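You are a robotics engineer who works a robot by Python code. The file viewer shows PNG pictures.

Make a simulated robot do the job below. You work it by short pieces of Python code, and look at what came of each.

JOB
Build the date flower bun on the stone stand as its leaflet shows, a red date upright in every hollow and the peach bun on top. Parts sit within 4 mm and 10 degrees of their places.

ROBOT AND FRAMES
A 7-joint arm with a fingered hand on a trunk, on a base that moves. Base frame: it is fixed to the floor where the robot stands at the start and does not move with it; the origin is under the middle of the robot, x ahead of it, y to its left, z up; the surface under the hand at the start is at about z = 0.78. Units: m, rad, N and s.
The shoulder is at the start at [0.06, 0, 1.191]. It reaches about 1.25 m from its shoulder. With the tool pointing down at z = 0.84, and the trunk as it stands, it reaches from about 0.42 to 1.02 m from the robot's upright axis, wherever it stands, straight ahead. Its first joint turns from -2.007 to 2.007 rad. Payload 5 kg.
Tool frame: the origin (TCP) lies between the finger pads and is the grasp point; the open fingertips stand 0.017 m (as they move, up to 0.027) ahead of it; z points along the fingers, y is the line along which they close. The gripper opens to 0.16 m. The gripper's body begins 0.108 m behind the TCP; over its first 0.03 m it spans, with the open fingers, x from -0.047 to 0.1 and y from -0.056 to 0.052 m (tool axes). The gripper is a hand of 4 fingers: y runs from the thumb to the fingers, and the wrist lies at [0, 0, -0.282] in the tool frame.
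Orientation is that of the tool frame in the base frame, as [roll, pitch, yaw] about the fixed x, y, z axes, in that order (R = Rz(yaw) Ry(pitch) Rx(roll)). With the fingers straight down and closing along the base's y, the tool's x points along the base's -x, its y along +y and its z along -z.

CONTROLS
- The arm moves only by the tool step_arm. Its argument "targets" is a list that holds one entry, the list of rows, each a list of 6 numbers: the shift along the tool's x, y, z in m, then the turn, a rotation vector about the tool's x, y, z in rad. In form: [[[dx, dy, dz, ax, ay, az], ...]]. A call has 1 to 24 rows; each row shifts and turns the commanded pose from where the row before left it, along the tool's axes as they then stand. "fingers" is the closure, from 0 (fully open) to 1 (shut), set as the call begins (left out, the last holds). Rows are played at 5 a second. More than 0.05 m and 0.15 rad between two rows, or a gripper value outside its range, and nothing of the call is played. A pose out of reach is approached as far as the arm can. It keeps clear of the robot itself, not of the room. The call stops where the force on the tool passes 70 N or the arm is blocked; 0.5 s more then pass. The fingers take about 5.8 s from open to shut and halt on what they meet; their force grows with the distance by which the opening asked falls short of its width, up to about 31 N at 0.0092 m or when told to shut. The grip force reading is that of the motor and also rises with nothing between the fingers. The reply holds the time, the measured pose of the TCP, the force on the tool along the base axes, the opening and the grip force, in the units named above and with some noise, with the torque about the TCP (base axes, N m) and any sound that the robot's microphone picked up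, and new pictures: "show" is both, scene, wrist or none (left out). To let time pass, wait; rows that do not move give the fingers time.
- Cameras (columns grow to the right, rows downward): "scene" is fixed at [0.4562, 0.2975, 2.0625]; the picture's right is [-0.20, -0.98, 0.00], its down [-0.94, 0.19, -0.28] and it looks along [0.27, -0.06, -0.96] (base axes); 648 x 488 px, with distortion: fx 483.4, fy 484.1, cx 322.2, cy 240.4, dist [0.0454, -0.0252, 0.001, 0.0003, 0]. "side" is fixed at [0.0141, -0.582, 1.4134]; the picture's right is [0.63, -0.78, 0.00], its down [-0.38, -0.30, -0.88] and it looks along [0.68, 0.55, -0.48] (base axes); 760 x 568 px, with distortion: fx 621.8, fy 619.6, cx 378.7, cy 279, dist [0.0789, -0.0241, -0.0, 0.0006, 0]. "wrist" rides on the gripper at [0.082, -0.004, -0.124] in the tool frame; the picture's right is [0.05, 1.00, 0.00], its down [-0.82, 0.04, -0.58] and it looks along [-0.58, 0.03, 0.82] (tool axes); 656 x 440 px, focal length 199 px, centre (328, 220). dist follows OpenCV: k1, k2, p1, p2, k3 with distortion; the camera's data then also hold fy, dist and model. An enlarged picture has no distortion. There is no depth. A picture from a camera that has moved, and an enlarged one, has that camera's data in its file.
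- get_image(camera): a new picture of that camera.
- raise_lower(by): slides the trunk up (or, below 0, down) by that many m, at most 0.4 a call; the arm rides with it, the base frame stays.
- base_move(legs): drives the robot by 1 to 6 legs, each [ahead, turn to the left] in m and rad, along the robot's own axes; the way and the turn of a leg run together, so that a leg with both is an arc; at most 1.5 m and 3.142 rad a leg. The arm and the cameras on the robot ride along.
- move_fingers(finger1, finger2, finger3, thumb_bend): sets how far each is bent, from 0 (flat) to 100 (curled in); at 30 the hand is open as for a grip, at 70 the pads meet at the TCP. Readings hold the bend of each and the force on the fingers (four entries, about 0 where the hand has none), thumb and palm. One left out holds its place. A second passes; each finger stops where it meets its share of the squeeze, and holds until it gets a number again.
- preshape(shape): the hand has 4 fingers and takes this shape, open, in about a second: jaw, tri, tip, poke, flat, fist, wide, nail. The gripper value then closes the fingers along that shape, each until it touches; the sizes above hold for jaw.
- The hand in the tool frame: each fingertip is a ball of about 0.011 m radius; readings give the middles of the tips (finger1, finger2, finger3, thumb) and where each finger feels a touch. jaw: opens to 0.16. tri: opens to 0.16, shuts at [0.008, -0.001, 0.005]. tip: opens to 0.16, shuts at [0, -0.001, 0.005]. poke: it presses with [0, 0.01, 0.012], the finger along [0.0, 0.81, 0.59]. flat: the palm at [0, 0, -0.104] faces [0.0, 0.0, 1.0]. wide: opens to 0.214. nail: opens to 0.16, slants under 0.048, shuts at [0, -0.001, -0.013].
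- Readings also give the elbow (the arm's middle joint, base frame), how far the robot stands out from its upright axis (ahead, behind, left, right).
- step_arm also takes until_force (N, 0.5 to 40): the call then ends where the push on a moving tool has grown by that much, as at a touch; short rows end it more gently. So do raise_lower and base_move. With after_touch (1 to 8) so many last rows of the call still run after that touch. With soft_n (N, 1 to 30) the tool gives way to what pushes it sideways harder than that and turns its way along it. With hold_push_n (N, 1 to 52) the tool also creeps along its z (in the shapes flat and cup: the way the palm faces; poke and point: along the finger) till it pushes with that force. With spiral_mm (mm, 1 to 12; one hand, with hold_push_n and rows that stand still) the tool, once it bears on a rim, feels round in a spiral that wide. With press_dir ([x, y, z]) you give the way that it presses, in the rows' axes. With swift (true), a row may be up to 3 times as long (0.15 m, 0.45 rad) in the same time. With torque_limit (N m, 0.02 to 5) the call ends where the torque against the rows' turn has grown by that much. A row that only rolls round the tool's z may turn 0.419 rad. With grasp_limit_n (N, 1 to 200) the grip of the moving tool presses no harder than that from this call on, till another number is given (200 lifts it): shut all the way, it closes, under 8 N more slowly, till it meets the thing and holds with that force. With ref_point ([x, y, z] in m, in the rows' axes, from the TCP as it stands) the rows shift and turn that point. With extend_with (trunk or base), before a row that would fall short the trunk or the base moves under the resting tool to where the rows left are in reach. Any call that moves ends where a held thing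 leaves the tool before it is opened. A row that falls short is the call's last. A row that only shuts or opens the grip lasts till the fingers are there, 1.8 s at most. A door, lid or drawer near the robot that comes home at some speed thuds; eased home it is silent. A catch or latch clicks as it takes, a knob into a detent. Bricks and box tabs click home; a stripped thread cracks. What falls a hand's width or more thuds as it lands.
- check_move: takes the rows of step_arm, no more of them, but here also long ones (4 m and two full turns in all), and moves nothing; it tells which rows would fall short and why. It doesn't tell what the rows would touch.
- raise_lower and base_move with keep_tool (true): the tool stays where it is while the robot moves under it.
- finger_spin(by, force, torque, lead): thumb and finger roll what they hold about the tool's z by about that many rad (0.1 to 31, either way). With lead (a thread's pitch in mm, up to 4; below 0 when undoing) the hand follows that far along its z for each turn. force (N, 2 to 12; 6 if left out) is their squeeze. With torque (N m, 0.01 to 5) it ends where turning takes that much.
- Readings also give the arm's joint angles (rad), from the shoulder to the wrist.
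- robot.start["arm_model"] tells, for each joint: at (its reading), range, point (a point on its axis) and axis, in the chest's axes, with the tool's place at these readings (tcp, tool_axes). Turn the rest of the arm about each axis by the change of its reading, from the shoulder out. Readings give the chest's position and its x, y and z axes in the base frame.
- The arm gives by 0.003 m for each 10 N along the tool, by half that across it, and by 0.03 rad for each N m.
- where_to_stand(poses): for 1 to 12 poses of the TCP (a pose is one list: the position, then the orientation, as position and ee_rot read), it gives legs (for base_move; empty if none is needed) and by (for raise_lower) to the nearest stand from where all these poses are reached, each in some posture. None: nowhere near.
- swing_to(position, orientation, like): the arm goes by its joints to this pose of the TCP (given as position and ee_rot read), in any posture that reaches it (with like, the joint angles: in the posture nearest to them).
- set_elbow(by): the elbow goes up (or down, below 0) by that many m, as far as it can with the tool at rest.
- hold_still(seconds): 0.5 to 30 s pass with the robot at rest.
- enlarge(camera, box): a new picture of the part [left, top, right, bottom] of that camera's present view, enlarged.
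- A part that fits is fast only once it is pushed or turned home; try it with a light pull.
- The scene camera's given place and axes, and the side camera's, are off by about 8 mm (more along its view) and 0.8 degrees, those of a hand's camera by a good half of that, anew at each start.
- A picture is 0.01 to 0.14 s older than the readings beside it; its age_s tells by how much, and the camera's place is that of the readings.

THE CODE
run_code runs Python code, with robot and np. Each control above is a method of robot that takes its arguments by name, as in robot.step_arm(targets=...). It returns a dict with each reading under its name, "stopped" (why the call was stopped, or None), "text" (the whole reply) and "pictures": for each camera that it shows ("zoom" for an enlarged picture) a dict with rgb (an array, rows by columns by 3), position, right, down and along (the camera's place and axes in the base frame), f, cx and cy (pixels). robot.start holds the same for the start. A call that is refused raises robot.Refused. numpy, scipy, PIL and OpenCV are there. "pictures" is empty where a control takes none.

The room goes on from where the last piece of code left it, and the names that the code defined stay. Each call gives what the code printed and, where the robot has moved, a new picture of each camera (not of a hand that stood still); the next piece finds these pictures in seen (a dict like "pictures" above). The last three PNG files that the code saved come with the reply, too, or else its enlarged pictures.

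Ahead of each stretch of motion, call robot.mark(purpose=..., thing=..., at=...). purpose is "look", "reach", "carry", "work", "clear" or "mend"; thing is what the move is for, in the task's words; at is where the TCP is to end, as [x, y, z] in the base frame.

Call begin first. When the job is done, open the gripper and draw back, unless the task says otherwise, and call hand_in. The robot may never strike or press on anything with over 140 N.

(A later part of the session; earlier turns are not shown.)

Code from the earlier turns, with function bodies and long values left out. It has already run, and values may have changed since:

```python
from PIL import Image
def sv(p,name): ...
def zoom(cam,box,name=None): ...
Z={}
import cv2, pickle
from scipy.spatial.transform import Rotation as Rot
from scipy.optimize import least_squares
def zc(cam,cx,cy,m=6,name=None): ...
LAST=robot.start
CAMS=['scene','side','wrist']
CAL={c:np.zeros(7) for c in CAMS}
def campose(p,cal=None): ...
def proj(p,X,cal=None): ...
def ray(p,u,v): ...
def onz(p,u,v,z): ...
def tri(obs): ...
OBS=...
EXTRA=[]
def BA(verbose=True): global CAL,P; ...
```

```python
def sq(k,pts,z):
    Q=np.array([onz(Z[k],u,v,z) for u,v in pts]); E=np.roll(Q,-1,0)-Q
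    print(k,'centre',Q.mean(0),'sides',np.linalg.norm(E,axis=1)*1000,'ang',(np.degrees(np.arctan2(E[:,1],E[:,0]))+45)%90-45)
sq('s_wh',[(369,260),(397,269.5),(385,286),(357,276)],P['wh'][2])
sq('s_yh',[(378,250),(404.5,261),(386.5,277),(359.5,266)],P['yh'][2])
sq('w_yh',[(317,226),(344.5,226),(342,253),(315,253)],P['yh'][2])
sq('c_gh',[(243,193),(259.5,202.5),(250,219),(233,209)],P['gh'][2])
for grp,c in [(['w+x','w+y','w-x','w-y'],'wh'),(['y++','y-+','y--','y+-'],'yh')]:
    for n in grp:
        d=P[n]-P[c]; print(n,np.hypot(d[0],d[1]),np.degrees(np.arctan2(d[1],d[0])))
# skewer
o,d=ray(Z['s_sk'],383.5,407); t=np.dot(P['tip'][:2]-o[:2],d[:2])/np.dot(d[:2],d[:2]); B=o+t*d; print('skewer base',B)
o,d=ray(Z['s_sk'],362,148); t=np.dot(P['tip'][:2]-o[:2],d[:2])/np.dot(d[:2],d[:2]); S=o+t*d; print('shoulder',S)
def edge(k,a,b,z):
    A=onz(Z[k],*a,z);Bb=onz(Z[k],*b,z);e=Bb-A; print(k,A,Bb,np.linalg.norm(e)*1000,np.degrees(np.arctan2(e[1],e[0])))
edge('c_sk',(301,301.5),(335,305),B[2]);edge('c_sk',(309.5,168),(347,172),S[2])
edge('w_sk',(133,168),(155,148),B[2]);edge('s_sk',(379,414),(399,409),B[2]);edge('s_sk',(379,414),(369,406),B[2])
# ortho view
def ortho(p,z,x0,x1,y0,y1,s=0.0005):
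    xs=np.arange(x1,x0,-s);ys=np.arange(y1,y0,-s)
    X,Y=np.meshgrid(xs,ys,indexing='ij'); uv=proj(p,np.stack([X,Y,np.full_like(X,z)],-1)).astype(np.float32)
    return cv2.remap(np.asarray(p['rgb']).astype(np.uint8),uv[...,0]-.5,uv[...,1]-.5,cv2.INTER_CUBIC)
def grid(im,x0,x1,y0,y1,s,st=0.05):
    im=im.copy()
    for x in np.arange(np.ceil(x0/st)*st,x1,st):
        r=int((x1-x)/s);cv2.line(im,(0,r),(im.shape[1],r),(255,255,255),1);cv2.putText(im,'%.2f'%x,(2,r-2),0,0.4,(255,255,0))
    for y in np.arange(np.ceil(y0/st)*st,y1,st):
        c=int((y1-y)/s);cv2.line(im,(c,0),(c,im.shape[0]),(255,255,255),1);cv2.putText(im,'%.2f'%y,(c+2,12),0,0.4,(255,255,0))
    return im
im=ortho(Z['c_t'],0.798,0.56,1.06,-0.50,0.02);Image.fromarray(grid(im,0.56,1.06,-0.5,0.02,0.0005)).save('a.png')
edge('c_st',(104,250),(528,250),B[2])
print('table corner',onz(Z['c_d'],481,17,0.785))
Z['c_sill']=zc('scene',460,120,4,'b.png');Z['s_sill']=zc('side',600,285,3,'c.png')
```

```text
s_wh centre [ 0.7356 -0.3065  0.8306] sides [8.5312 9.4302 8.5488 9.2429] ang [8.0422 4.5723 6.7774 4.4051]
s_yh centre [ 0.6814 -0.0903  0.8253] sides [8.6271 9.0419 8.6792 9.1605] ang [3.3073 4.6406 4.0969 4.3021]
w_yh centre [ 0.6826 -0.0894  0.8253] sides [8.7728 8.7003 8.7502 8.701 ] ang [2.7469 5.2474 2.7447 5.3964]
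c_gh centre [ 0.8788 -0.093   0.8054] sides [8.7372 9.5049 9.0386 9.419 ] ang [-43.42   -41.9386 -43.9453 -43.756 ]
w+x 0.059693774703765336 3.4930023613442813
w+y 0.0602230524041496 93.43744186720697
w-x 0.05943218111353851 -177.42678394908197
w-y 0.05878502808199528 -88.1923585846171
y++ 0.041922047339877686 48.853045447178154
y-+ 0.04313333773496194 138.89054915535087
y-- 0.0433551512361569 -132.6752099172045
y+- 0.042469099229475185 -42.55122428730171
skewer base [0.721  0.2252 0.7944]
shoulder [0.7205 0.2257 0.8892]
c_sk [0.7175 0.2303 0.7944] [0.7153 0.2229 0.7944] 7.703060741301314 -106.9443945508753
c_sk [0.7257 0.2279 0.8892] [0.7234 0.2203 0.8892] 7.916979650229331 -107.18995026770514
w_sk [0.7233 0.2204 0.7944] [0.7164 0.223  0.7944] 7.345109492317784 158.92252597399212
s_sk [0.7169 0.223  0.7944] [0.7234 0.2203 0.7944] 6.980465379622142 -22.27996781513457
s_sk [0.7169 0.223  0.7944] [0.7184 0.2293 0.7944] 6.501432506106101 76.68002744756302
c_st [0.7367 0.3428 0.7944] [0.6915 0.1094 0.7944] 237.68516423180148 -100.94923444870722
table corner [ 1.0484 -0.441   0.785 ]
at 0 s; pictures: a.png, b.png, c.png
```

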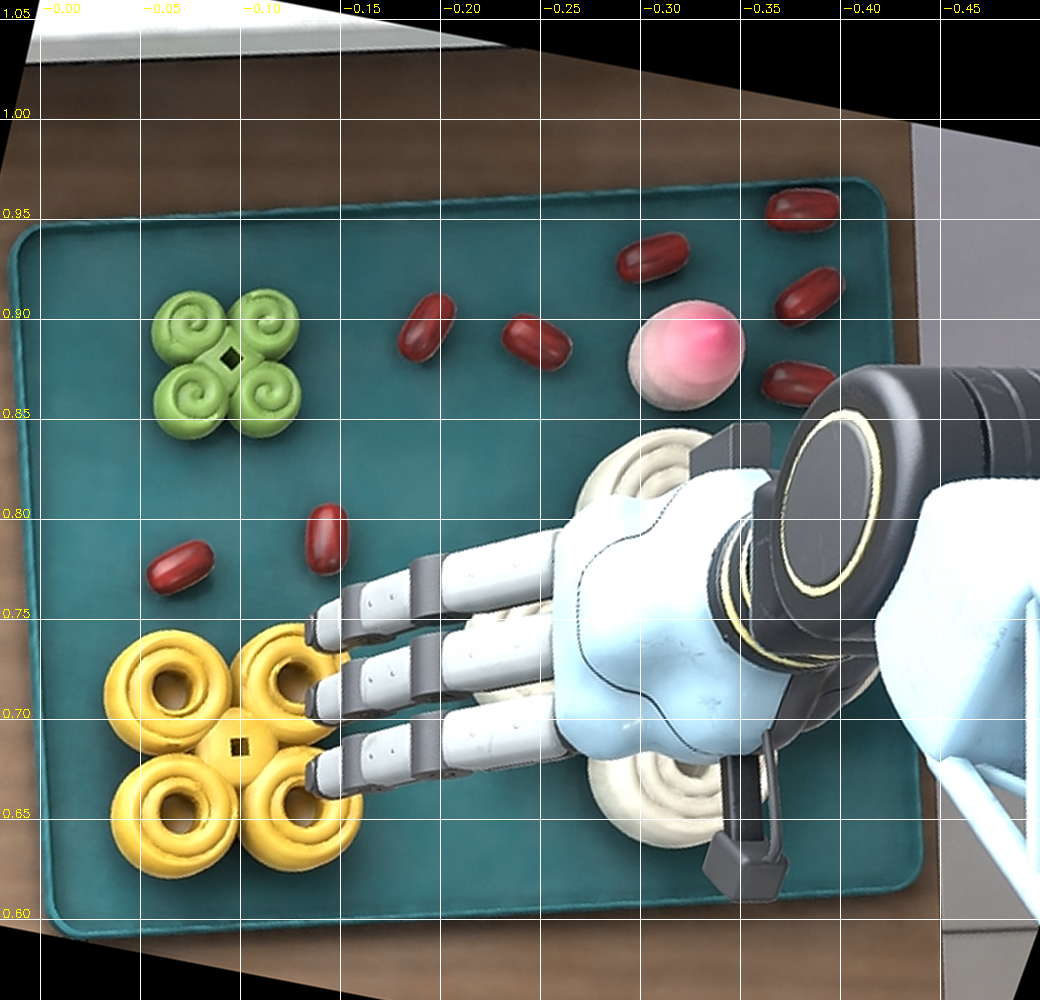

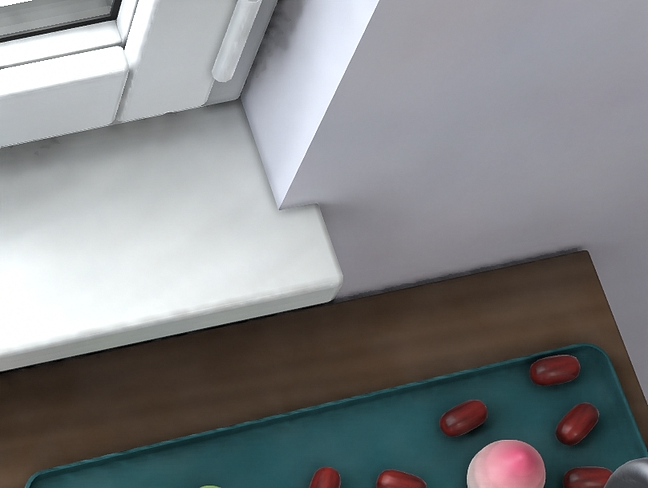

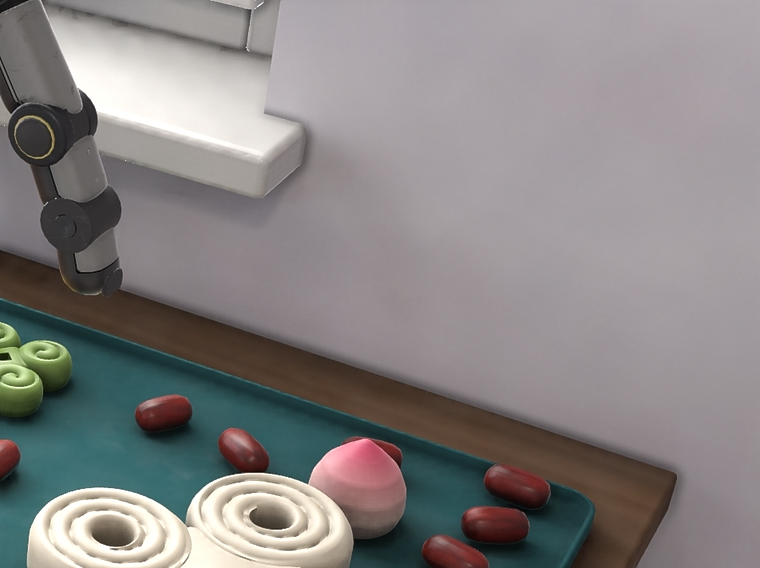

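```python
from scipy import ndimage as ndi
def redmask(p):
    a=np.asarray(p['rgb']).astype(float); a=cv2.GaussianBlur(a,(0,0),0.7)
    return (a[...,0]>a[...,1]*1.12+2)&(a[...,0]>a[...,2]*1.05)&(a[...,1]<a[...,2]*1.35+4)
def blob(p,u,v,mask=None):
    m=redmask(p) if mask is None else mask
    m=ndi.binary_fill_holes(ndi.binary_closing(m,iterations=2)); m=ndi.binary_opening(m,iterations=3)
    lab,n=ndi.label(m); l=lab[int(v),int(u)]
    if l==0: return None
    c=max(cv2.findContours((lab==l).astype(np.uint8),cv2.RETR_EXTERNAL,cv2.CHAIN_APPROX_NONE)[0],key=len)[:,0,:].astype(float)+0.5
    return c
def planes(p,c,N=36):
    o,R,f=campose(p); out=[]
    for t in np.arange(N)*2*np.pi/N:
        n2=np.array([np.cos(t),np.sin(t)]); h=((c-[p['cx'],p['cy']])@n2).max()+0.5
        n=R@np.array([n2[0],n2[1],-h/f]); n/=np.linalg.norm(n); out.append(np.r_[n,n@o])
    return np.array(out)
def supp(n,u,a,b,r):
    s=n@u; return a*np.abs(s)+b*np.sqrt(np.maximum(1-s*s,0))+r
def fitdate(views,X0,yaw0,free=True,shape=None):
    PL=[]
    for k in views:
        p=Z[k] if isinstance(k,str) else k
        c=blob(p,*proj(p,X0))
        if c is not None: PL.append(planes(p,c))
    PL=np.vstack(PL)
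    def res(x):
        u=np.array([np.cos(x[3]),np.sin(x[3]),0]); sh=x[4:7] if free else shape
        return (PL[:,:3]@x[:3]+supp(PL[:,:3],u,*sh)-PL[:,3])*1000
    s=least_squares(res,np.r_[X0,np.radians(yaw0),.008,.001,.009],loss='soft_l1',f_scale=0.3,x_scale=[.001]*3+[.05]+[.001]*3)
    x=s.x; print(x[:3],'yaw %.1f'%np.degrees(x[3]),'L %.1f D %.1f r %.1f'%(2000*(x[4]+x[6]),2000*(x[5]+x[6]),1000*x[6]),'rms %.2f'%np.std(s.fun),[round(float(np.mean(a)),2) for a in s.fun.reshape(-1,36)])
    return x
D={}
D[2]=fitdate(['c_gh','w_gh','s_gh'],P['d2'],0)
D[3]=fitdate(['c_gh','w_gh','s_gh'],P['d3'],-30)
D[1]=fitdate(['c_gh','w_gh'],P['d1'],-63)
D[4]=fitdate(['c_gh','w_gh'],P['d4'],63)
print('sill corner top',tri([('c_sill',341,280),('s_sill',266,158)]),'bottom',tri([('c_sill',333,300),('s_sill',263,197)]),'wall',tri([('c_sill',279,209),('s_sill',265,114)]))
print('table corner',tri([('c_sill',587,251),('s_sill',677,475)]))
edge('s_yh',(371,350),(454,350),0.826);edge('s_wh',(252,373),(331,373),0.831);edge('w_yh',(208,139),(274,139),0.826)
zc('wrist',354,133,12,'a.png');zc('wrist',230,148,12,'b.png');Z['s_cor']=zc('side',630,362,6,'c.png')
```

```text
[ 0.791  -0.1433  0.7974] yaw 0.1 L 34.9 D 19.1 r 8.7 rms 0.34 [-0.05, -0.08, 0.12]
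[ 0.8969 -0.1931  0.7979] yaw -30.4 L 35.3 D 19.5 r 9.6 rms 0.27 [-0.07, -0.06, 0.17]
[ 0.7768 -0.0698  0.798 ] yaw -62.5 L 34.3 D 19.5 r 8.9 rms 0.19 [-0.06, 0.05]
[ 0.8888 -0.2475  0.7993] yaw 59.9 L 34.8 D 19.4 r 8.8 rms 0.16 [0.01, -0.0]
sill corner top [ 0.9911 -0.1929  0.9299] bottom [ 0.99   -0.195   0.9049] wall [ 1.0479 -0.1658  0.931 ]
table corner [ 1.0498 -0.4425  0.7824]
s_yh [ 0.6478 -0.1122  0.826 ] [ 0.6616 -0.1288  0.826 ] 21.63077569850756 -50.187441655928076
s_wh [ 0.671  -0.2999  0.831 ] [ 0.6853 -0.3171  0.831 ] 22.415112417186368 -50.24904889331331
w_yh [ 0.6539 -0.1317  0.826 ] [ 0.6529 -0.1117  0.826 ] 19.993252464794992 92.75348169405048
at 0 s; pictures: a.png, b.png, c.png
```

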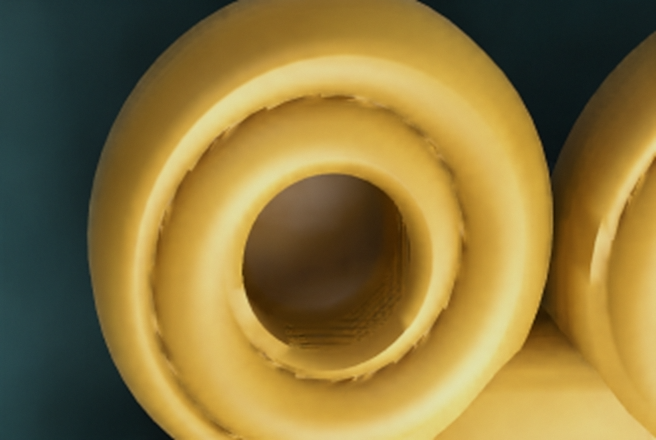

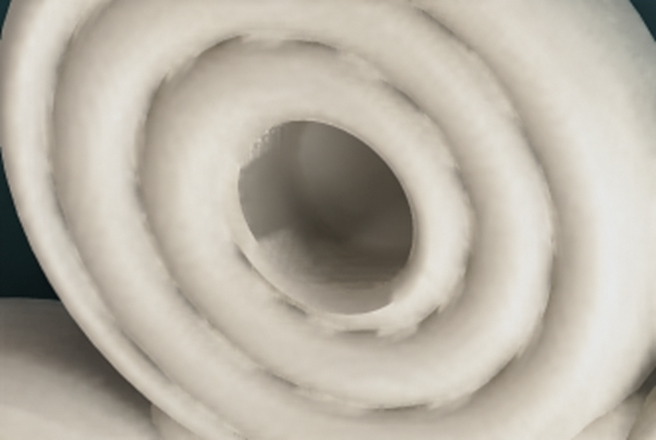

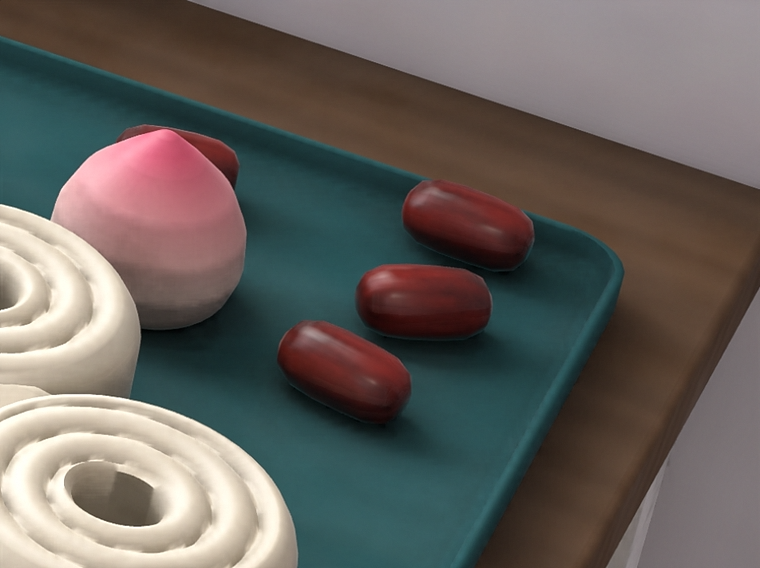

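```python
from scipy.spatial.transform import Slerp
def RT(yawy,tilt=0,roll=0):
    """tool y heading yawy (deg); tilt>0: hand leans to the camera side (camera low); roll>0: hand leans to the thumb side"""
    a=np.radians(yawy); y=np.array([np.cos(a),np.sin(a),0]); z=np.array([0,0,-1.]); x=np.cross(y,z)
    R=np.stack([x,y,z],1)
    return R@Rot.from_rotvec([-np.radians(roll),0,0]).as_matrix()@Rot.from_rotvec([0,-np.radians(tilt),0]).as_matrix()
def meas(r=None):
    r=LAST if r is None else r
    return np.array(r['position'],float),Rot.from_euler('xyz',r['ee_rot']).as_matrix()
CMD=list(meas()); ANG=np.array([90.,0,0])
def show(r):
    p,R=meas(r)
    print('t',r['time_s'],'stop',r['stopped'],'pos',p,'err mm',np.round((p-CMD[0])*1000,1),'rot err deg',np.round(np.degrees(Rot.from_matrix(R@CMD[1].T).as_rotvec()),2))
    print('  F',r['wrist_force'],'T',r['wrist_torque'],'gap',r['finger_gap'],'grip',r['grip_force'],'ff',r['finger forces'],'bend',r['bend'])
    print('  tips',r['fingertips'],'q',r['joint angles'])
    ex={k:v for k,v in r.items() if k not in robot.start and k not in('pictures',)}
    if ex: print('  ',ex)
def rows_from(poses,start=None):
    p,R=CMD if start is None else start; rows=[]
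    for q,Q in poses:
        rows.append(np.r_[R.T@(q-p),Rot.from_matrix(R.T@Q).as_rotvec()].tolist()); p,R=q,Q
    return rows
def plan(wps,v=0.04,w=0.13,blend=0.04,acc=0.3,start=None):
    """wps: list of (pos, (yaw,tilt,roll)); rounded corners, eased ends"""
    p0,R0,A0=(CMD[0],CMD[1],ANG) if start is None else start
    W=[np.r_[p0,A0]]+[np.r_[p,a] for p,a in wps]
    pts=[W[0]]
    def line(a,b): return [a+(b-a)*t for t in np.linspace(0,1,60)[1:]]
    cur=W[0]
    for i in range(1,len(W)-1):
        l0=np.linalg.norm((W[i]-W[i-1])[:3])+1e-9;l1=np.linalg.norm((W[i+1]-W[i])[:3])+1e-9
        a=W[i]+(W[i-1]-W[i])*min(.5,blend/l0); b=W[i]+(W[i+1]-W[i])*min(.5,blend/l1)
        pts+=line(cur,a)+[(1-t)**2*a+2*t*(1-t)*W[i]+t*t*b for t in np.linspace(0,1,40)[1:]]; cur=b
    pts+=line(cur,W[-1]); pts=np.array(pts)
    Rs=Rot.from_matrix([RT(*q[3:]) for q in pts])
    ds=np.maximum(np.linalg.norm(np.diff(pts[:,:3],axis=0),axis=1)/v,(Rs[:-1].inv()*Rs[1:]).magnitude()/w)+1e-9
    s=np.r_[0,np.cumsum(ds)]; n=1
    while True:
        st=np.minimum(1,acc*np.minimum(np.arange(1,n+1),np.arange(n,0,-1)))
        if st.sum()>=s[-1]: break
        n+=1
    ss=np.cumsum(st)/st.sum()*s[-1]
    e0=Rot.from_matrix(R0@RT(*A0).T).as_rotvec(); out=[]
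    for si in ss:
        q=np.array([np.interp(si,s,pts[:,j]) for j in range(6)])
        out.append((q[:3],Rot.from_rotvec(e0*(1-si/s[-1])).as_matrix()@RT(*q[3:])))
    return out
HIST=[]
def go(wps,v=0.04,w=0.13,blend=0.04,acc=0.3,still=0,quiet=False,**kw):
    global LAST,CMD,ANG
    poses=plan(wps,v,w,blend,acc); poses+= [poses[-1]]*still
    k=int(np.ceil(len(poses)/24)); sz=int(np.ceil(len(poses)/k))
    for i in range(0,len(poses),sz):
        ch=poses[i:i+sz]
        r=robot.step_arm(targets=[rows_from(ch)],**kw); LAST=r; HIST.append(r)
        if r['stopped']:
            CMD=list(meas(r)); ANG=np.array(wps[-1][1],float); print(r['text']); return r
        CMD=list(ch[-1])
    ANG=np.array(wps[-1][1],float)
    if not quiet: print('rows',len(poses)); show(r)
    return r
def chk(wps,**kw):
    poses=plan(wps,**kw); idx=np.unique(np.linspace(0,len(poses)-1,min(24,len(poses))).round().astype(int))
    print(len(poses),robot.check_move(targets=[rows_from([poses[i] for i in idx])])['text'])
print(RT(90),RT(90,30),RT(90,0,10))
W0=P['wh'].copy()
chk([([W0[0],W0[1],0.885],(48,0,0)),([W0[0],W0[1],0.827],(48,0,0)),([W0[0],W0[1],0.98],(48,0,0)),([.72,.225,0.98],(27.5,0,0)),([.72,.225,0.835],(27.5,0,0))])
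```

```text
[[-1.  0.  0.]
 [ 0.  1.  0.]
 [ 0.  0. -1.]] [[-0.866  0.     0.5  ]
 [ 0.     1.    -0.   ]
 [-0.5    0.    -0.866]] [[-1.      0.      0.    ]
 [ 0.      0.9848  0.1736]
 [ 0.      0.1736 -0.9848]]
29 every row is in reach
fingertips at the last pose, as now bent (base frame): [[0.787, 0.293, 0.828], [0.801, 0.266, 0.828], [0.815, 0.24, 0.828], [0.64, 0.182, 0.83]]
at 0 s; pictures: scene, wrist, side
```

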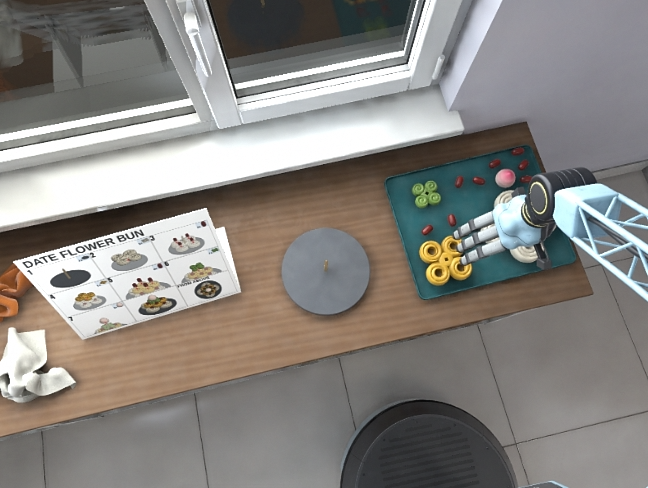

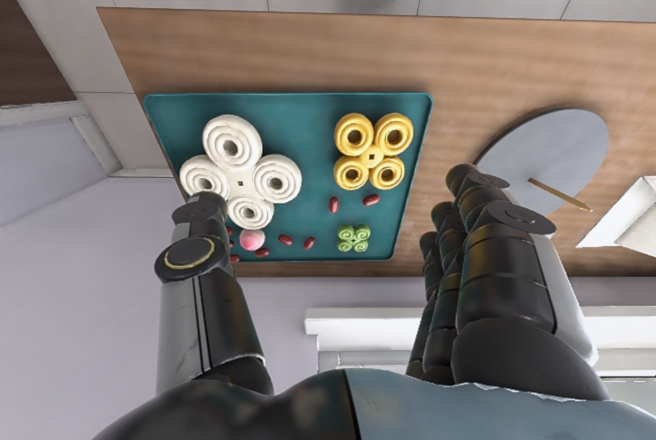

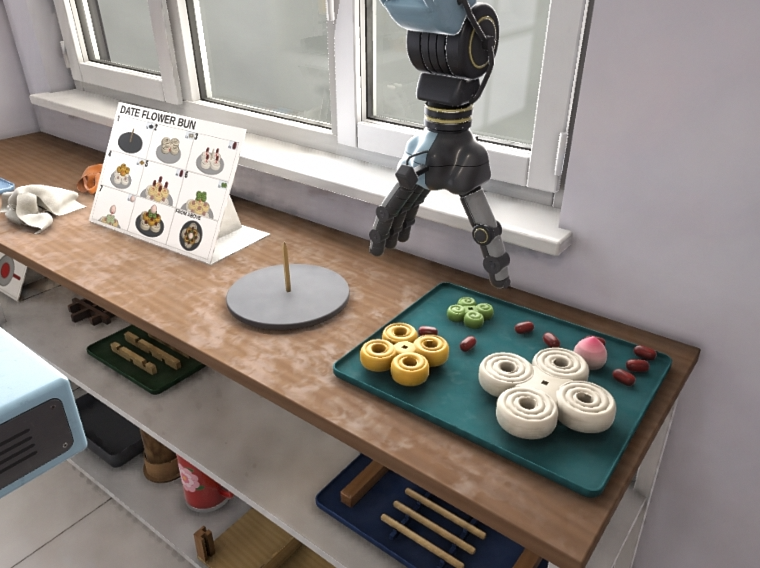

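```python
Z['s_h0']=zc('side',440,205,3);Z['c_h0']=zc('scene',503,232,5)
robot.mark(purpose='reach',thing='white bottom tier',at=[float(W0[0]),float(W0[1]),0.827])
LAST=robot.preshape(shape='tip'); print(LAST['text'])
go([([W0[0],W0[1],0.93],(48,0,0)),([W0[0],W0[1],0.875],(48,0,0))],blend=0.08)
def full(cam):
    p=robot.get_image(camera=cam)['pictures'][cam]; p['cam']=cam; return p
def zat(cam,X,m=6,name=None):
    p=full(cam); u,v=proj(p,X)
    if 'dist' in p:
        x=(u-p['cx'])/p['f'];y=(v-p['cy'])/p['f'];r2=x*x+y*y;k=1+p['dist'][0]*r2+p['dist'][1]*r2*r2
        u=p['cx']+x*k*p['f'];v=p['cy']+y*k*p['fy']
    return zc(cam,u,v,m,name)
Z['w1_wh']=zat('wrist',P['wh'],2.5,'a.png');Z['w1_d']=zat('wrist',[0.89,-0.29,0.8],3,'b.png');Z['s_h1']=zat('side',CMD[0]+[0,0,0.04],2.5,'c.png')
for k in ['w1_wh','w1_d']: print(k,{n:np.round(proj(Z[k],P[n])).tolist() for n in P})
```

```text
time_s: 0.9
position: [0.6635, -0.1613, 1.021]
ee_rot: [3.141, 0.0, -3.141]
wrist_force: [-0.4, 0.4, 0.7]
wrist_torque: [0.0, 0.01, -0.03]
finger_gap: 0.1603
grip_force: 0.0
shape: tip
bend: [2.0, 30.0, 2.0, 25.0]
finger forces: [0.0, 0.1, 0.0, 0.0, 0.0, 0.0]
fingertips: [[0.0304, 0.124, -0.0142], [-0.0004, 0.09, 0.007], [-0.0302, 0.1247, -0.0133], [-0.0001, -0.0931, 0.0039]]
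joint angles: [0.574, 0.534, 0.4, 1.883, -0.284, 0.778, -1.592]
elbow: [0.3106, -0.1437, 1.6016]
trunk travel left (down, up): [-0.546, 0.444]
robot x, y, heading: [0.0004, -0.0018, -0.003]
stands out: [0.719, 0.31, 0.35, 0.35]
chest position: [-0.0005, -0.0006, 1.1917]
chest axes: [[1.0, 0.0, -0.0001], [0.0, 1.0, 0.0], [0.0001, 0.0, 1.0]]
rows 10
t 3.4 stop None pos [ 0.7378 -0.308   0.874 ] err mm [ 1.8 -1.3 -1. ] rot err deg [ 0.31  0.03 -0.03]
  F [1.2, 1.1, 0.5] T [0.02, 0.02, -0.01] gap 0.1603 grip 0.1 ff [0.0, 0.0, 0.0, 0.1, 0.0, 0.0] bend [2.0, 30.0, 2.0, 30.0]
  tips [[0.0304, 0.124, -0.0142], [0.0003, 0.0907, 0.0059], [-0.0302, 0.1247, -0.0133], [-0.0001, -0.0931, 0.0039]] q [0.536, 0.881, 0.161, 1.559, -0.185, 0.719, -1.131]
   {"joints allow a turn about the tool's z of": [5.061, -2.443]}
w1_wh {'wh': [328.0, 219.0], 'w+y': [467.0, 103.0], 'w+x': [425.0, 318.0], 'w-y': [219.0, 309.0], 'w-x': [202.0, 92.0], 'yh': [1115.0, -759.0], 'y++': [1364.0, -751.0], 'y-+': [1480.0, -1527.0], 'y--': [885.0, -810.0], 'y+-': [934.0, -366.0], 'gh': [996.0, 130.0], 'tip': [-2358.0, 2149.0], 'd1': [1059.0, -212.0], 'd2': [782.0, 20.0], 'd3': [717.0, 289.0], 'd4': [602.0, 337.0], 'ptip': [498.0, 451.0]}
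w1_d {'wh': [87.0, 29.0], 'w+y': [253.0, -110.0], 'w+x': [203.0, 147.0], 'w-y': [-43.0, 136.0], 'w-x': [-64.0, -123.0], 'yh': [1029.0, -1142.0], 'y++': [1327.0, -1133.0], 'y-+': [1466.0, -2061.0], 'y--': [754.0, -1204.0], 'y+-': [812.0, -672.0], 'gh': [887.0, -78.0], 'tip': [-3129.0, 2339.0], 'd1': [963.0, -487.0], 'd2': [631.0, -210.0], 'd3': [553.0, 113.0], 'd4': [415.0, 170.0], 'ptip': [291.0, 306.0]}
at 3 s; pictures: scene, wrist, side, a.png, b.png, c.png
```

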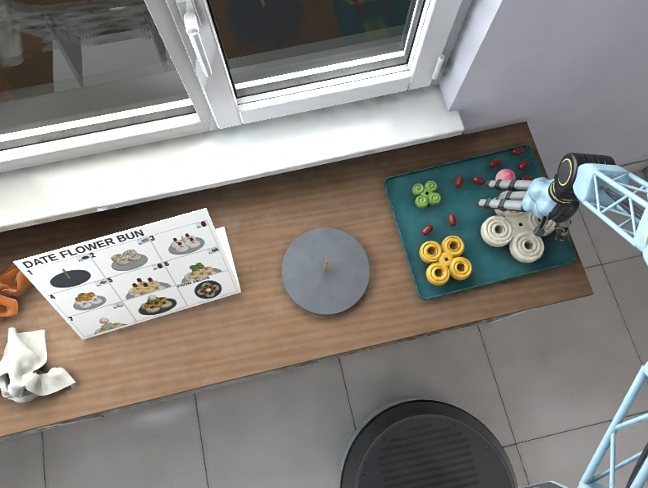

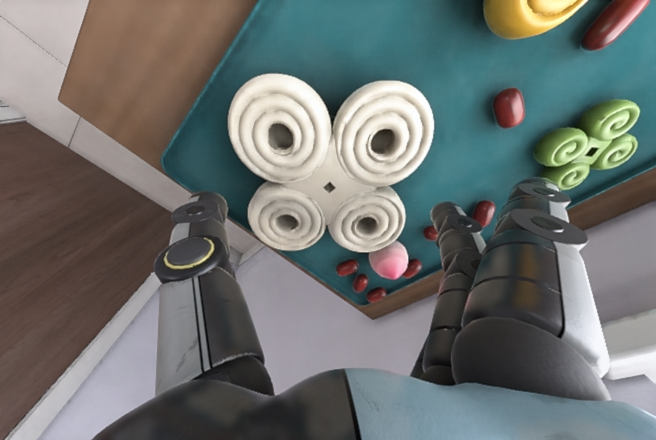

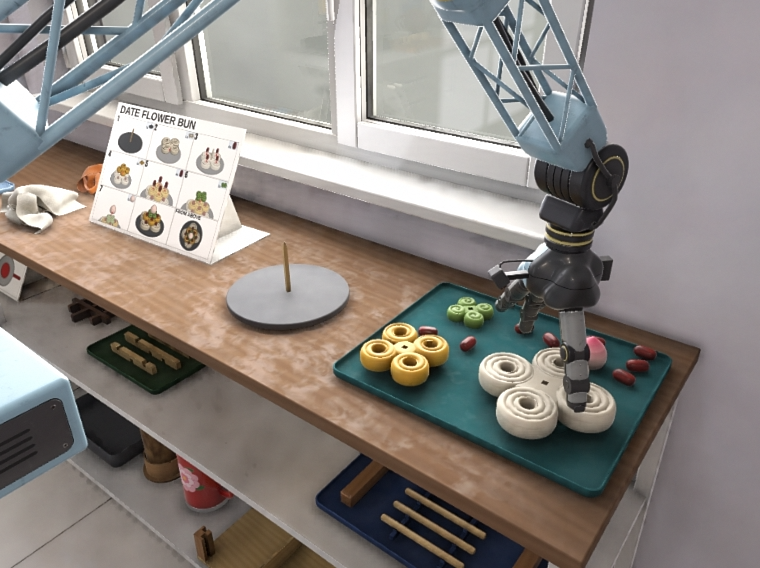

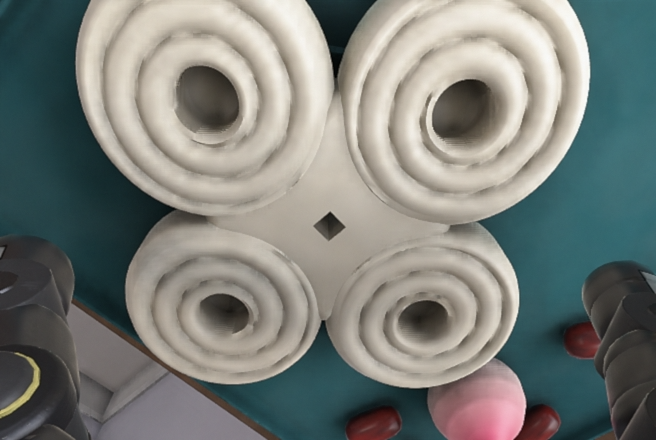

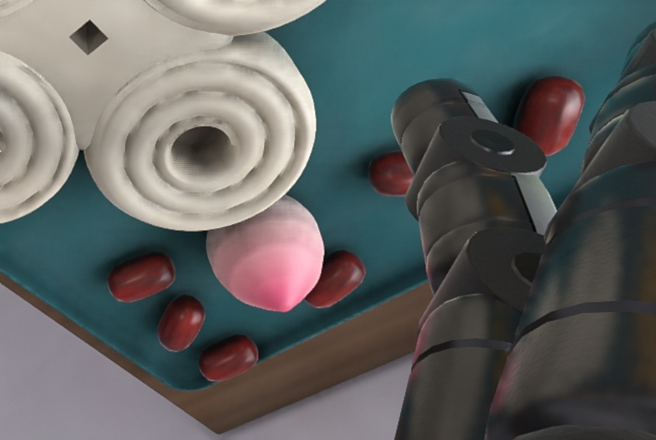

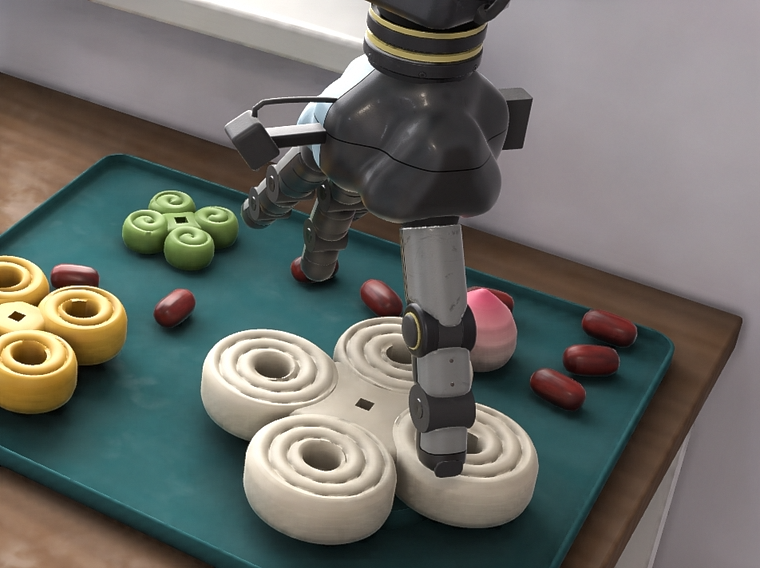

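```python
Z['w1_g']=zat('wrist',P['gh']+[-0.02,-0.02,0],3.5,'a.png');Z['c1_w']=zat('scene',P['wh'],5,'b.png');Z['w1_c']=zc('wrist',60,100,6,'c.png')
for k in ['w1_g','c1_w']: print(k,{n:np.round(proj(Z[k],P[n])).tolist() for n in P})
```

```text
w1_g {'wh': [-486.0, 355.0], 'w+y': [-292.0, 193.0], 'w+x': [-351.0, 492.0], 'w-y': [-638.0, 480.0], 'w-x': [-662.0, 178.0], 'yh': [613.0, -1011.0], 'y++': [961.0, -1000.0], 'y-+': [1123.0, -2083.0], 'y--': [292.0, -1083.0], 'y+-': [360.0, -462.0], 'gh': [447.0, 231.0], 'tip': [-4237.0, 3050.0], 'd1': [536.0, -247.0], 'd2': [149.0, 77.0], 'd3': [58.0, 453.0], 'd4': [-103.0, 519.0], 'ptip': [-248.0, 679.0]}
c1_w {'wh': [326.0, 242.0], 'w+y': [222.0, 268.0], 'w+x': [288.0, 140.0], 'w-y': [432.0, 218.0], 'w-x': [366.0, 345.0], 'yh': [-40.0, 414.0], 'y++': [-110.0, 375.0], 'y-+': [-75.0, 483.0], 'y--': [34.0, 455.0], 'y+-': [-2.0, 348.0], 'gh': [-135.0, 85.0], 'tip': [-637.0, 422.0], 'd1': [-132.0, 268.0], 'd2': [-10.0, 221.0], 'd3': [26.0, 29.0], 'd4': [124.0, 24.0], 'ptip': [273.0, -15.0]}
at 3 s; pictures: a.png, b.png, c.png
```

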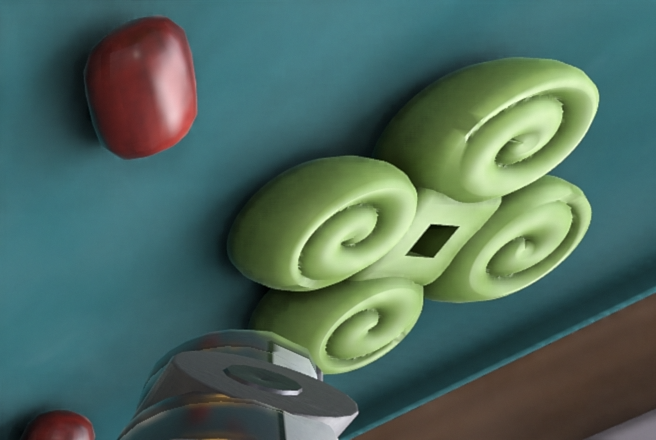

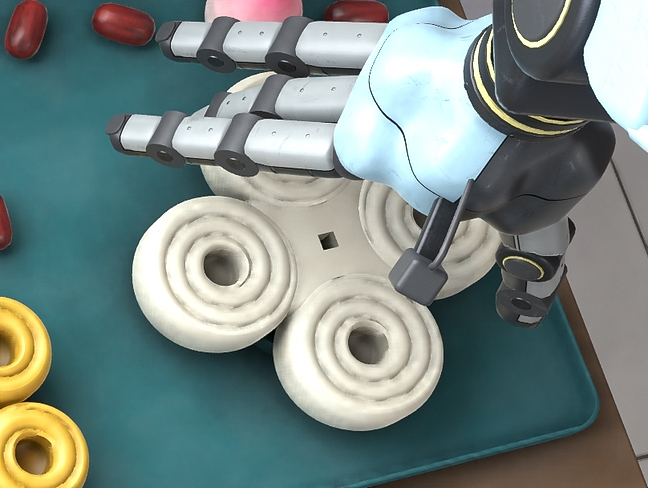

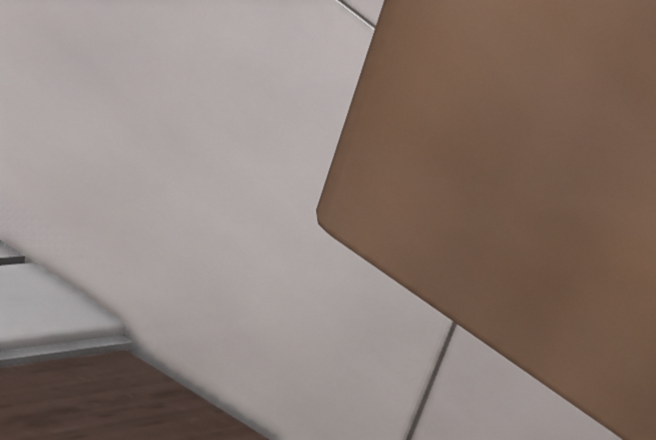

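```python
def add(n,*o): OBS.setdefault(n,[]).extend(o)
add('wh',('w1_wh',329.5,226),('c1_w',327.5,240.5))
add('w+y',('w1_wh',464,112),('c1_w',222,266));add('w-x',('w1_wh',208,101),('c1_w',368,344));add('w+x',('w1_wh',423,320));add('w-y',('w1_wh',224,314))
add('gh',('w1_g',432,241));add('d2',('w1_g',141,87));add('ptip',('w1_d',287,309))
add('d8',('w1_d',141.5,277),('s_cor',344,372));add('d7',('w1_d',181,323),('s_cor',424,302.5),('c_d',464.5,278));add('d6',('w1_d',228,357.5),('s_cor',468,225.5),('c_d',430.5,197))
add('tc',('w1_d',219,434),('c_sill',587,251),('s_sill',677,474))
def wkey(p): return tuple(np.round(p['position'],4)) if p['cam']=='wrist' else None
WERR={}
def campose(p,cal=None,werr=None):
    cal=CAL if cal is None else cal; werr=WERR if werr is None else werr
    if '_R' not in p:
        R=np.stack([p['right'],p['down'],p['along']],1); u,_,vt=np.linalg.svd(R); p['_R']=u@vt
    R=p['_R']; c=cal[p['cam']].copy(); k=wkey(p)
    if k in werr: c[:6]=c[:6]+werr[k]
    return np.array(p['position'])+R@c[:3], R@Rot.from_rotvec(c[3:6]).as_matrix(), p['f']*(1+c[6])
SIG={}
for n in ['w+y','w-y','w+x','w-x','y++','y+-','y-+','y--','ptip']: SIG[n]=0.0007
SIG['tc']=0.0015
LEVEL=[(['w+y','w-y','w+x','w-x'],.0004),(['y++','y+-','y-+','y--'],.0004),(['d1','d2','d3','d4','d6','d7','d8'],.0004)]
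def BA(verbose=True,only=None):
    global CAL,P,WERR
    names=list(OBS); wk=sorted({wkey(Z[k]) for n in names for k,_,_ in OBS[n]}-{None})
    P0={n:tri(OBS[n]) for n in names}; N=21+3*len(names)
    x0=np.concatenate([CAL[c] for c in CAMS]+[P0[n] for n in names]+[WERR.get(k,np.zeros(6)) for k in wk])
    sig={'scene':[.005,.005,.009]+[.008]*3+[.003],'side':[.005,.005,.009]+[.008]*3+[.003],'wrist':[.003,.003,.004]+[.005]*3+[.003]}
    ob=[(i,k,u,v,np.hypot(0.7,SIG.get(n,.0002)*Z[k]['f']/np.dot(P0[n]-Z[k]['position'],Z[k]['along']))) for i,n in enumerate(names) for k,u,v in OBS[n]]
    ks=sorted({o[1] for o in ob}); G={k:np.array([(o[0],o[2],o[3],o[4]) for o in ob if o[1]==k]) for k in ks}
    def unpack(x):
        return {c:x[7*i:7*i+7] for i,c in enumerate(CAMS)},{n:x[21+3*i:24+3*i] for i,n in enumerate(names)},{k:x[N+6*i:N+6*i+6] for i,k in enumerate(wk)}
    def res(x):
        cal,PP,we=unpack(x); r=[cal[c]/sig[c] for c in CAMS]+[we[k]/([.0005]*3+[.0015]*3) for k in wk]
        X=x[21:N].reshape(-1,3)
        for k in ks:
            p=Z[k];o,R,f=campose(p,cal,we);g=G[k];Y=(X[g[:,0].astype(int)]-o)@R
            r.append((p['cx']+f*Y[:,0]/Y[:,2]-g[:,1])/g[:,3]);r.append((p['cy']+f*Y[:,1]/Y[:,2]-g[:,2])/g[:,3])
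        for grp,s_ in LEVEL:
            z=np.array([PP[n][2] for n in grp]); r.append((z-z.mean())/s_)
        for fn in EXTRA: r.append(np.atleast_1d(fn(PP,cal)))
        return np.concatenate(r)
    s=least_squares(res,x0,x_scale=0.001,loss='soft_l1',f_scale=2)
    CAL,P,WERR=unpack(s.x)
    cov=np.linalg.inv(s.jac.T@s.jac); sd=np.sqrt(np.diag(cov))
    if verbose:
        print('cost',s.cost,'dof',len(s.fun)-len(x0))
        for i,c in enumerate(CAMS): print(c,np.round(CAL[c]*1000,1),'sd',np.round(sd[7*i:7*i+7]*1000,1))
        for k in wk: print('werr',np.array(k),np.round(WERR[k]*1000,1))
        for i,n in enumerate(names):
            if only is None or n in only: print(n,np.round(P[n],4),'sd',np.round(sd[21+3*i:24+3*i]*1000,1),[tuple(np.round(proj(Z[k],P[n])-[u,v],1).tolist()) for k,u,v in OBS[n]])
BA()
```

```text
cost 28.28450460449687 dof 86
scene [ 1.   0.9 -8.1 -6.2  4.5 -7.9 -1.1] sd [4.  3.7 6.6 2.9 3.2 3.8 2.9]
side [-1.3  2.1 -2.4 -3.3 -2.6 -5.3  0.8] sd [2.8 3.4 4.4 3.  3.4 2.3 2.8]
wrist [-3.9 -0.   0.4 -0.9  0.9  6.2  1.1] sd [1.6 1.9 2.9 2.4 2.8 3.5 2.8]
werr [ 0.5825 -0.1649  1.1445] [-0.1  0.1  0.1 -0.2 -0.1  0.3]
werr [ 0.6732 -0.2568  0.9991] [-0.  -0.1 -0.1  0.2  0.2  0.2]
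wh [ 0.7366 -0.3105  0.828 ] sd [1.7 1.5 3.5] [(1.0, -0.5), (0.5, -0.3), (-0.3, -0.4), (-0.2, 0.2)]
w+y [ 0.7328 -0.2499  0.8298] sd [1.7 1.6 3.5] [(-2.2, 0.9), (-1.4, 2.2), (2.0, 0.1), (1.2, 1.0)]
w+x [ 0.7958 -0.3069  0.8299] sd [2.  1.7 3.5] [(-2.0, 1.5), (-1.0, 0.6), (0.6, 0.6)]
w-y [ 0.7389 -0.3696  0.83  ] sd [1.8 1.6 3.5] [(0.6, 0.7), (1.0, 0.7), (-1.0, -0.5)]
w-x [ 0.6768 -0.3129  0.83  ] sd [1.6 1.5 3.5] [(0.6, 0.1), (1.1, -0.6), (-2.0, 0.8), (-0.9, -0.5)]
yh [ 0.6828 -0.092   0.8229] sd [1.7 1.8 3.6] [(0.2, -0.6), (-0.6, -0.8), (-0.7, -0.1)]
y++ [ 0.7106 -0.0601  0.8243] sd [1.9 2.  3.6] [(3.3, -1.3), (2.7, 2.2), (-2.4, 2.9)]
y-+ [ 0.6503 -0.0632  0.8243] sd [1.7 1.9 3.6] [(1.5, -0.3), (1.3, 1.8), (-1.5, 1.6)]
y-- [ 0.6534 -0.1238  0.8245] sd [1.6 1.7 3.6] [(0.5, -1.5), (1.7, 0.0), (-0.4, 3.1)]
y+- [ 0.7142 -0.1209  0.8243] sd [1.8 1.8 3.6] [(1.9, 0.4), (1.1, 3.4), (-1.9, 1.7)]
gh [ 0.8806 -0.0954  0.8026] sd [2.3 2.2 3.7] [(-0.4, 0.2), (0.6, -0.1), (-0.4, 0.1), (0.1, -0.6)]
tip [0.7221 0.2255 0.9003] sd [2.5 3.  3.7] [(-0.1, -0.1), (0.4, 0.0), (0.2, -0.3)]
d1 [ 0.7779 -0.072   0.7952] sd [2.  2.  3.7] [(-0.2, 0.1), (-0.1, 0.6), (-0.3, 0.8)]
d2 [ 0.7916 -0.146   0.7946] sd [1.9 1.8 3.7] [(-0.1, 0.8), (-0.5, -0.8), (-0.5, -1.5), (0.1, 1.1)]
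d3 [ 0.8985 -0.1965  0.7947] sd [2.4 2.  3.7] [(-0.1, 0.3), (-0.5, -0.3), (0.0, -1.0)]
d4 [ 0.8906 -0.2518  0.7953] sd [2.3 1.9 3.7] [(0.1, -0.4), (0.5, 0.0), (-0.0, 0.9)]
ptip [ 0.8823 -0.3214  0.8382] sd [2.4 1.9 3.6] [(0.0, 0.6), (1.3, -0.4), (1.4, -0.8)]
d8 [ 0.8692 -0.3832  0.795 ] sd [2.3 1.8 3.7] [(-0.0, -0.7), (0.4, -0.4)]
d7 [ 0.9129 -0.3888  0.795 ] sd [2.4 2.  3.7] [(-0.2, 0.0), (-0.1, 0.1), (-0.1, -0.2)]
d6 [ 0.9565 -0.3857  0.7949] sd [2.6 2.1 3.7] [(0.1, 0.4), (-0.2, 0.2), (0.0, -0.0)]
tc [ 1.0518 -0.4477  0.7792] sd [3.7 2.6 4.2] [(-0.3, 0.5), (0.2, -0.8), (-1.2, 0.9)]
at 3 s; pictures: none, as the robot has not moved
```

```python
g=np.r_[P['wh'][:2],0.824]+0.001*RT(48)[:,1]
robot.mark(purpose='reach',thing='white bottom tier',at=g.tolist())
go([(g,(48,0,0))],v=0.015,fingers=0.06)
Z['w2_wh']=zat('wrist',P['wh'],1.6,'a.png');Z['s_h2']=zat('side',P['wh']+[0,0,0.01],4,'c.png')
print({n:np.round(proj(Z['w2_wh'],P[n])).tolist() for n in P})
```

```text
rows 6
t 5.0 stop None pos [ 0.7376 -0.3095  0.8231] err mm [ 0.3  0.2 -0.9] rot err deg [ 0.16 -0.22 -0.03]
  F [0.0, -1.0, -1.0] T [-0.02, 0.03, 0.02] gap 0.1494 grip 0.1 ff [0.0, 0.0, 0.0, 0.0, 0.0, 0.1] bend [2.0, 32.0, 2.0, 33.0]
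  tips [[0.0301, 0.1235, -0.0133], [-0.0006, 0.0866, 0.0056], [-0.0298, 0.1227, -0.0129], [0.0004, -0.0882, 0.0044]] q [0.532, 0.958, 0.15, 1.539, -0.195, 0.656, -1.127]
   {"joints allow a turn about the tool's z of": [5.061, -2.443]}
{'wh': [328.0, 220.0], 'w+y': [449.0, 131.0], 'w+x': [404.0, 290.0], 'w-y': [242.0, 286.0], 'w-x': [221.0, 122.0], 'yh': [1313.0, -874.0], 'y++': [1623.0, -867.0], 'y-+': [2786.0, -3084.0], 'y--': [1051.0, -961.0], 'y+-': [958.0, -326.0], 'gh': [870.0, 145.0], 'tip': [-800.0, 909.0], 'd1': [985.0, -146.0], 'd2': [707.0, 56.0], 'd3': [626.0, 259.0], 'd4': [534.0, 292.0], 'ptip': [456.0, 383.0], 'd8': [359.0, 350.0], 'd7': [383.0, 375.0], 'd6': [411.0, 393.0], 'tc': [403.0, 429.0]}
at 5 s; pictures: scene, wrist, side, a.png, c.png
```

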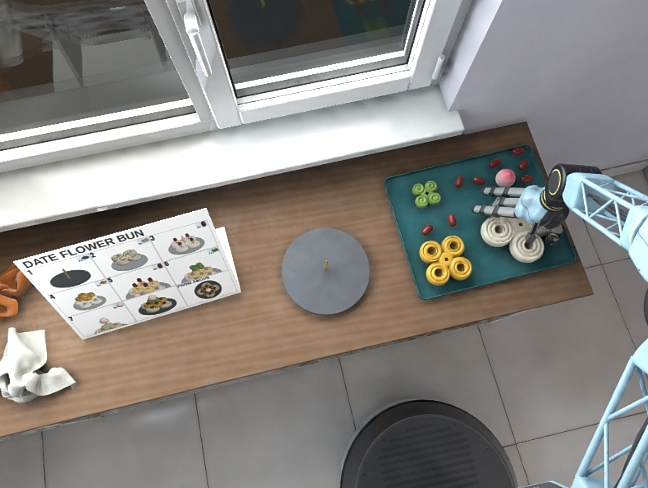

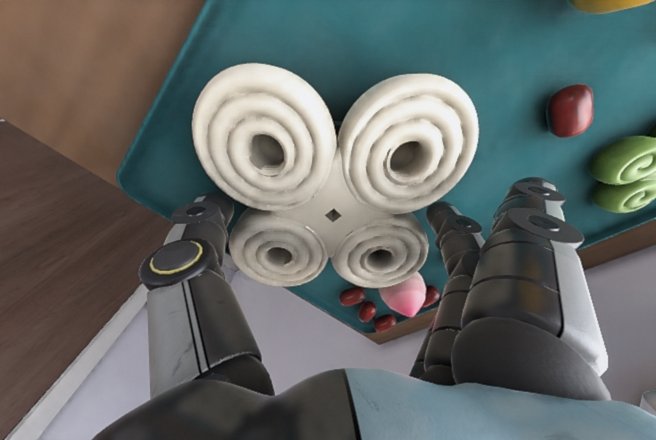

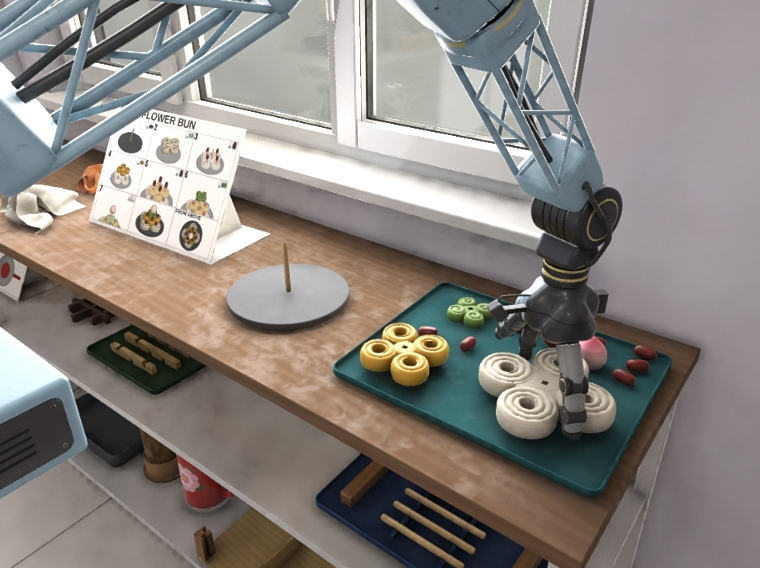

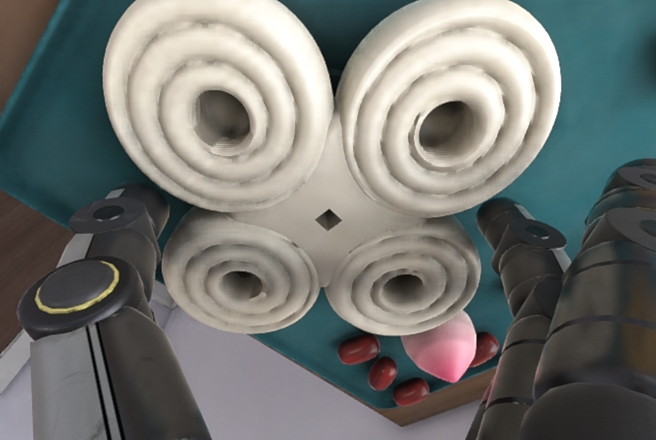

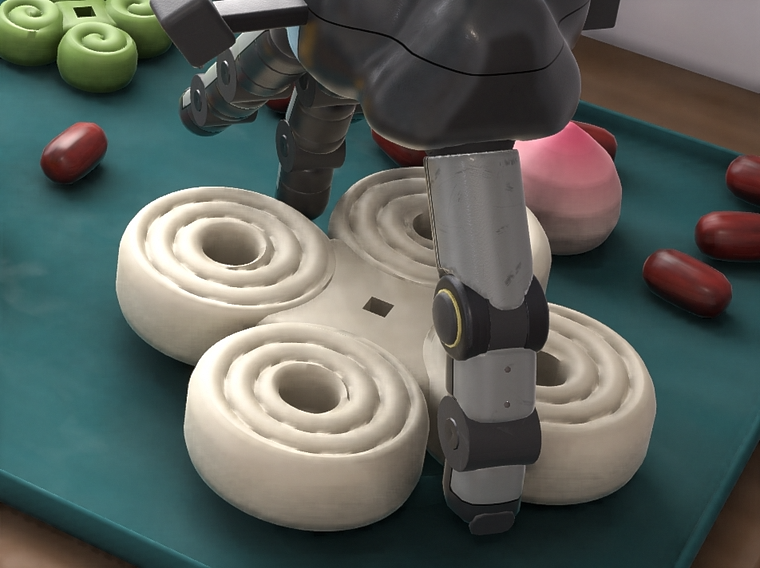

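```python
add('wh',('w2_wh',328.5,219));add('d8',('w2_wh',359,349.5));add('d7',('w2_wh',382.5,373.5));add('d6',('w2_wh',411,392))
def grip(c,n=1,**kw):
    global LAST
    LAST=robot.step_arm(targets=[[[0]*6]*n],fingers=c,**kw); HIST.append(LAST); show(LAST); return LAST
r=grip(1.0,grasp_limit_n=14); print(r['text'])
Z['w2b']=zat('wrist',P['wh'],1.6,'a.png');Z['s_h2b']=zat('side',P['wh']+[0,0,0.01],4,'c.png')
```

```text
t 7.3 stop None pos [ 0.7367 -0.3107  0.8245] err mm [-0.6 -1.   0.5] rot err deg [ 0.11 -0.1  -0.03]
  F [-2.2, 2.7, 1.2] T [0.0, 0.0, 0.03] gap 0.1188 grip 14.2 ff [0.1, 11.2, 0.0, 0.1, 11.2, 0.1] bend [13.0, 41.0, 13.0, 40.0]
  tips [[0.0294, 0.1101, -0.0033], [-0.0001, 0.068, 0.0069], [-0.0295, 0.1105, -0.0031], [-0.0004, -0.0715, 0.0055]] q [0.532, 0.956, 0.15, 1.541, -0.195, 0.658, -1.126]
   {'mean force': [-0.32, 0.76, 0.01], 'touch': [None, [-0.0032, 0.0625, 0.0067], None, [-0.0041, -0.0639, 0.0029]], "joints allow a turn about the tool's z of": [5.061, -2.443]}
time_s: 7.3
position: [0.7367, -0.3107, 0.8245]
ee_rot: [3.139, 0.0, 2.408]
wrist_force: [-2.2, 2.7, 1.2]
mean force: [-0.32, 0.76, 0.01]
wrist_torque: [0.0, 0.0, 0.03]
finger_gap: 0.1188
grip_force: 14.2
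shape: tip
bend: [13.0, 41.0, 13.0, 40.0]
finger forces: [0.1, 11.2, 0.0, 0.1, 11.2, 0.1]
fingertips: [[0.0294, 0.1101, -0.0033], [-0.0001, 0.068, 0.0069], [-0.0295, 0.1105, -0.0031], [-0.0004, -0.0715, 0.0055]]
touch: [-, [-0.0032, 0.0625, 0.0067], -, [-0.0041, -0.0639, 0.0029]]
joint angles: [0.532, 0.956, 0.15, 1.541, -0.195, 0.658, -1.126]
elbow: [0.4371, -0.2159, 1.447]
joints allow a turn about the tool's z of: [5.061, -2.443]
trunk travel left (down, up): [-0.546, 0.444]
robot x, y, heading: [0.0004, -0.0018, -0.003]
stands out: [0.85, 0.31, 0.35, 0.392]
chest position: [-0.0006, -0.0006, 1.1917]
chest axes: [[1.0, 0.0001, 0.0], [-0.0001, 1.0, 0.0], [0.0, 0.0, 1.0]]
at 7 s; pictures: scene, wrist, side, a.png, c.png
```

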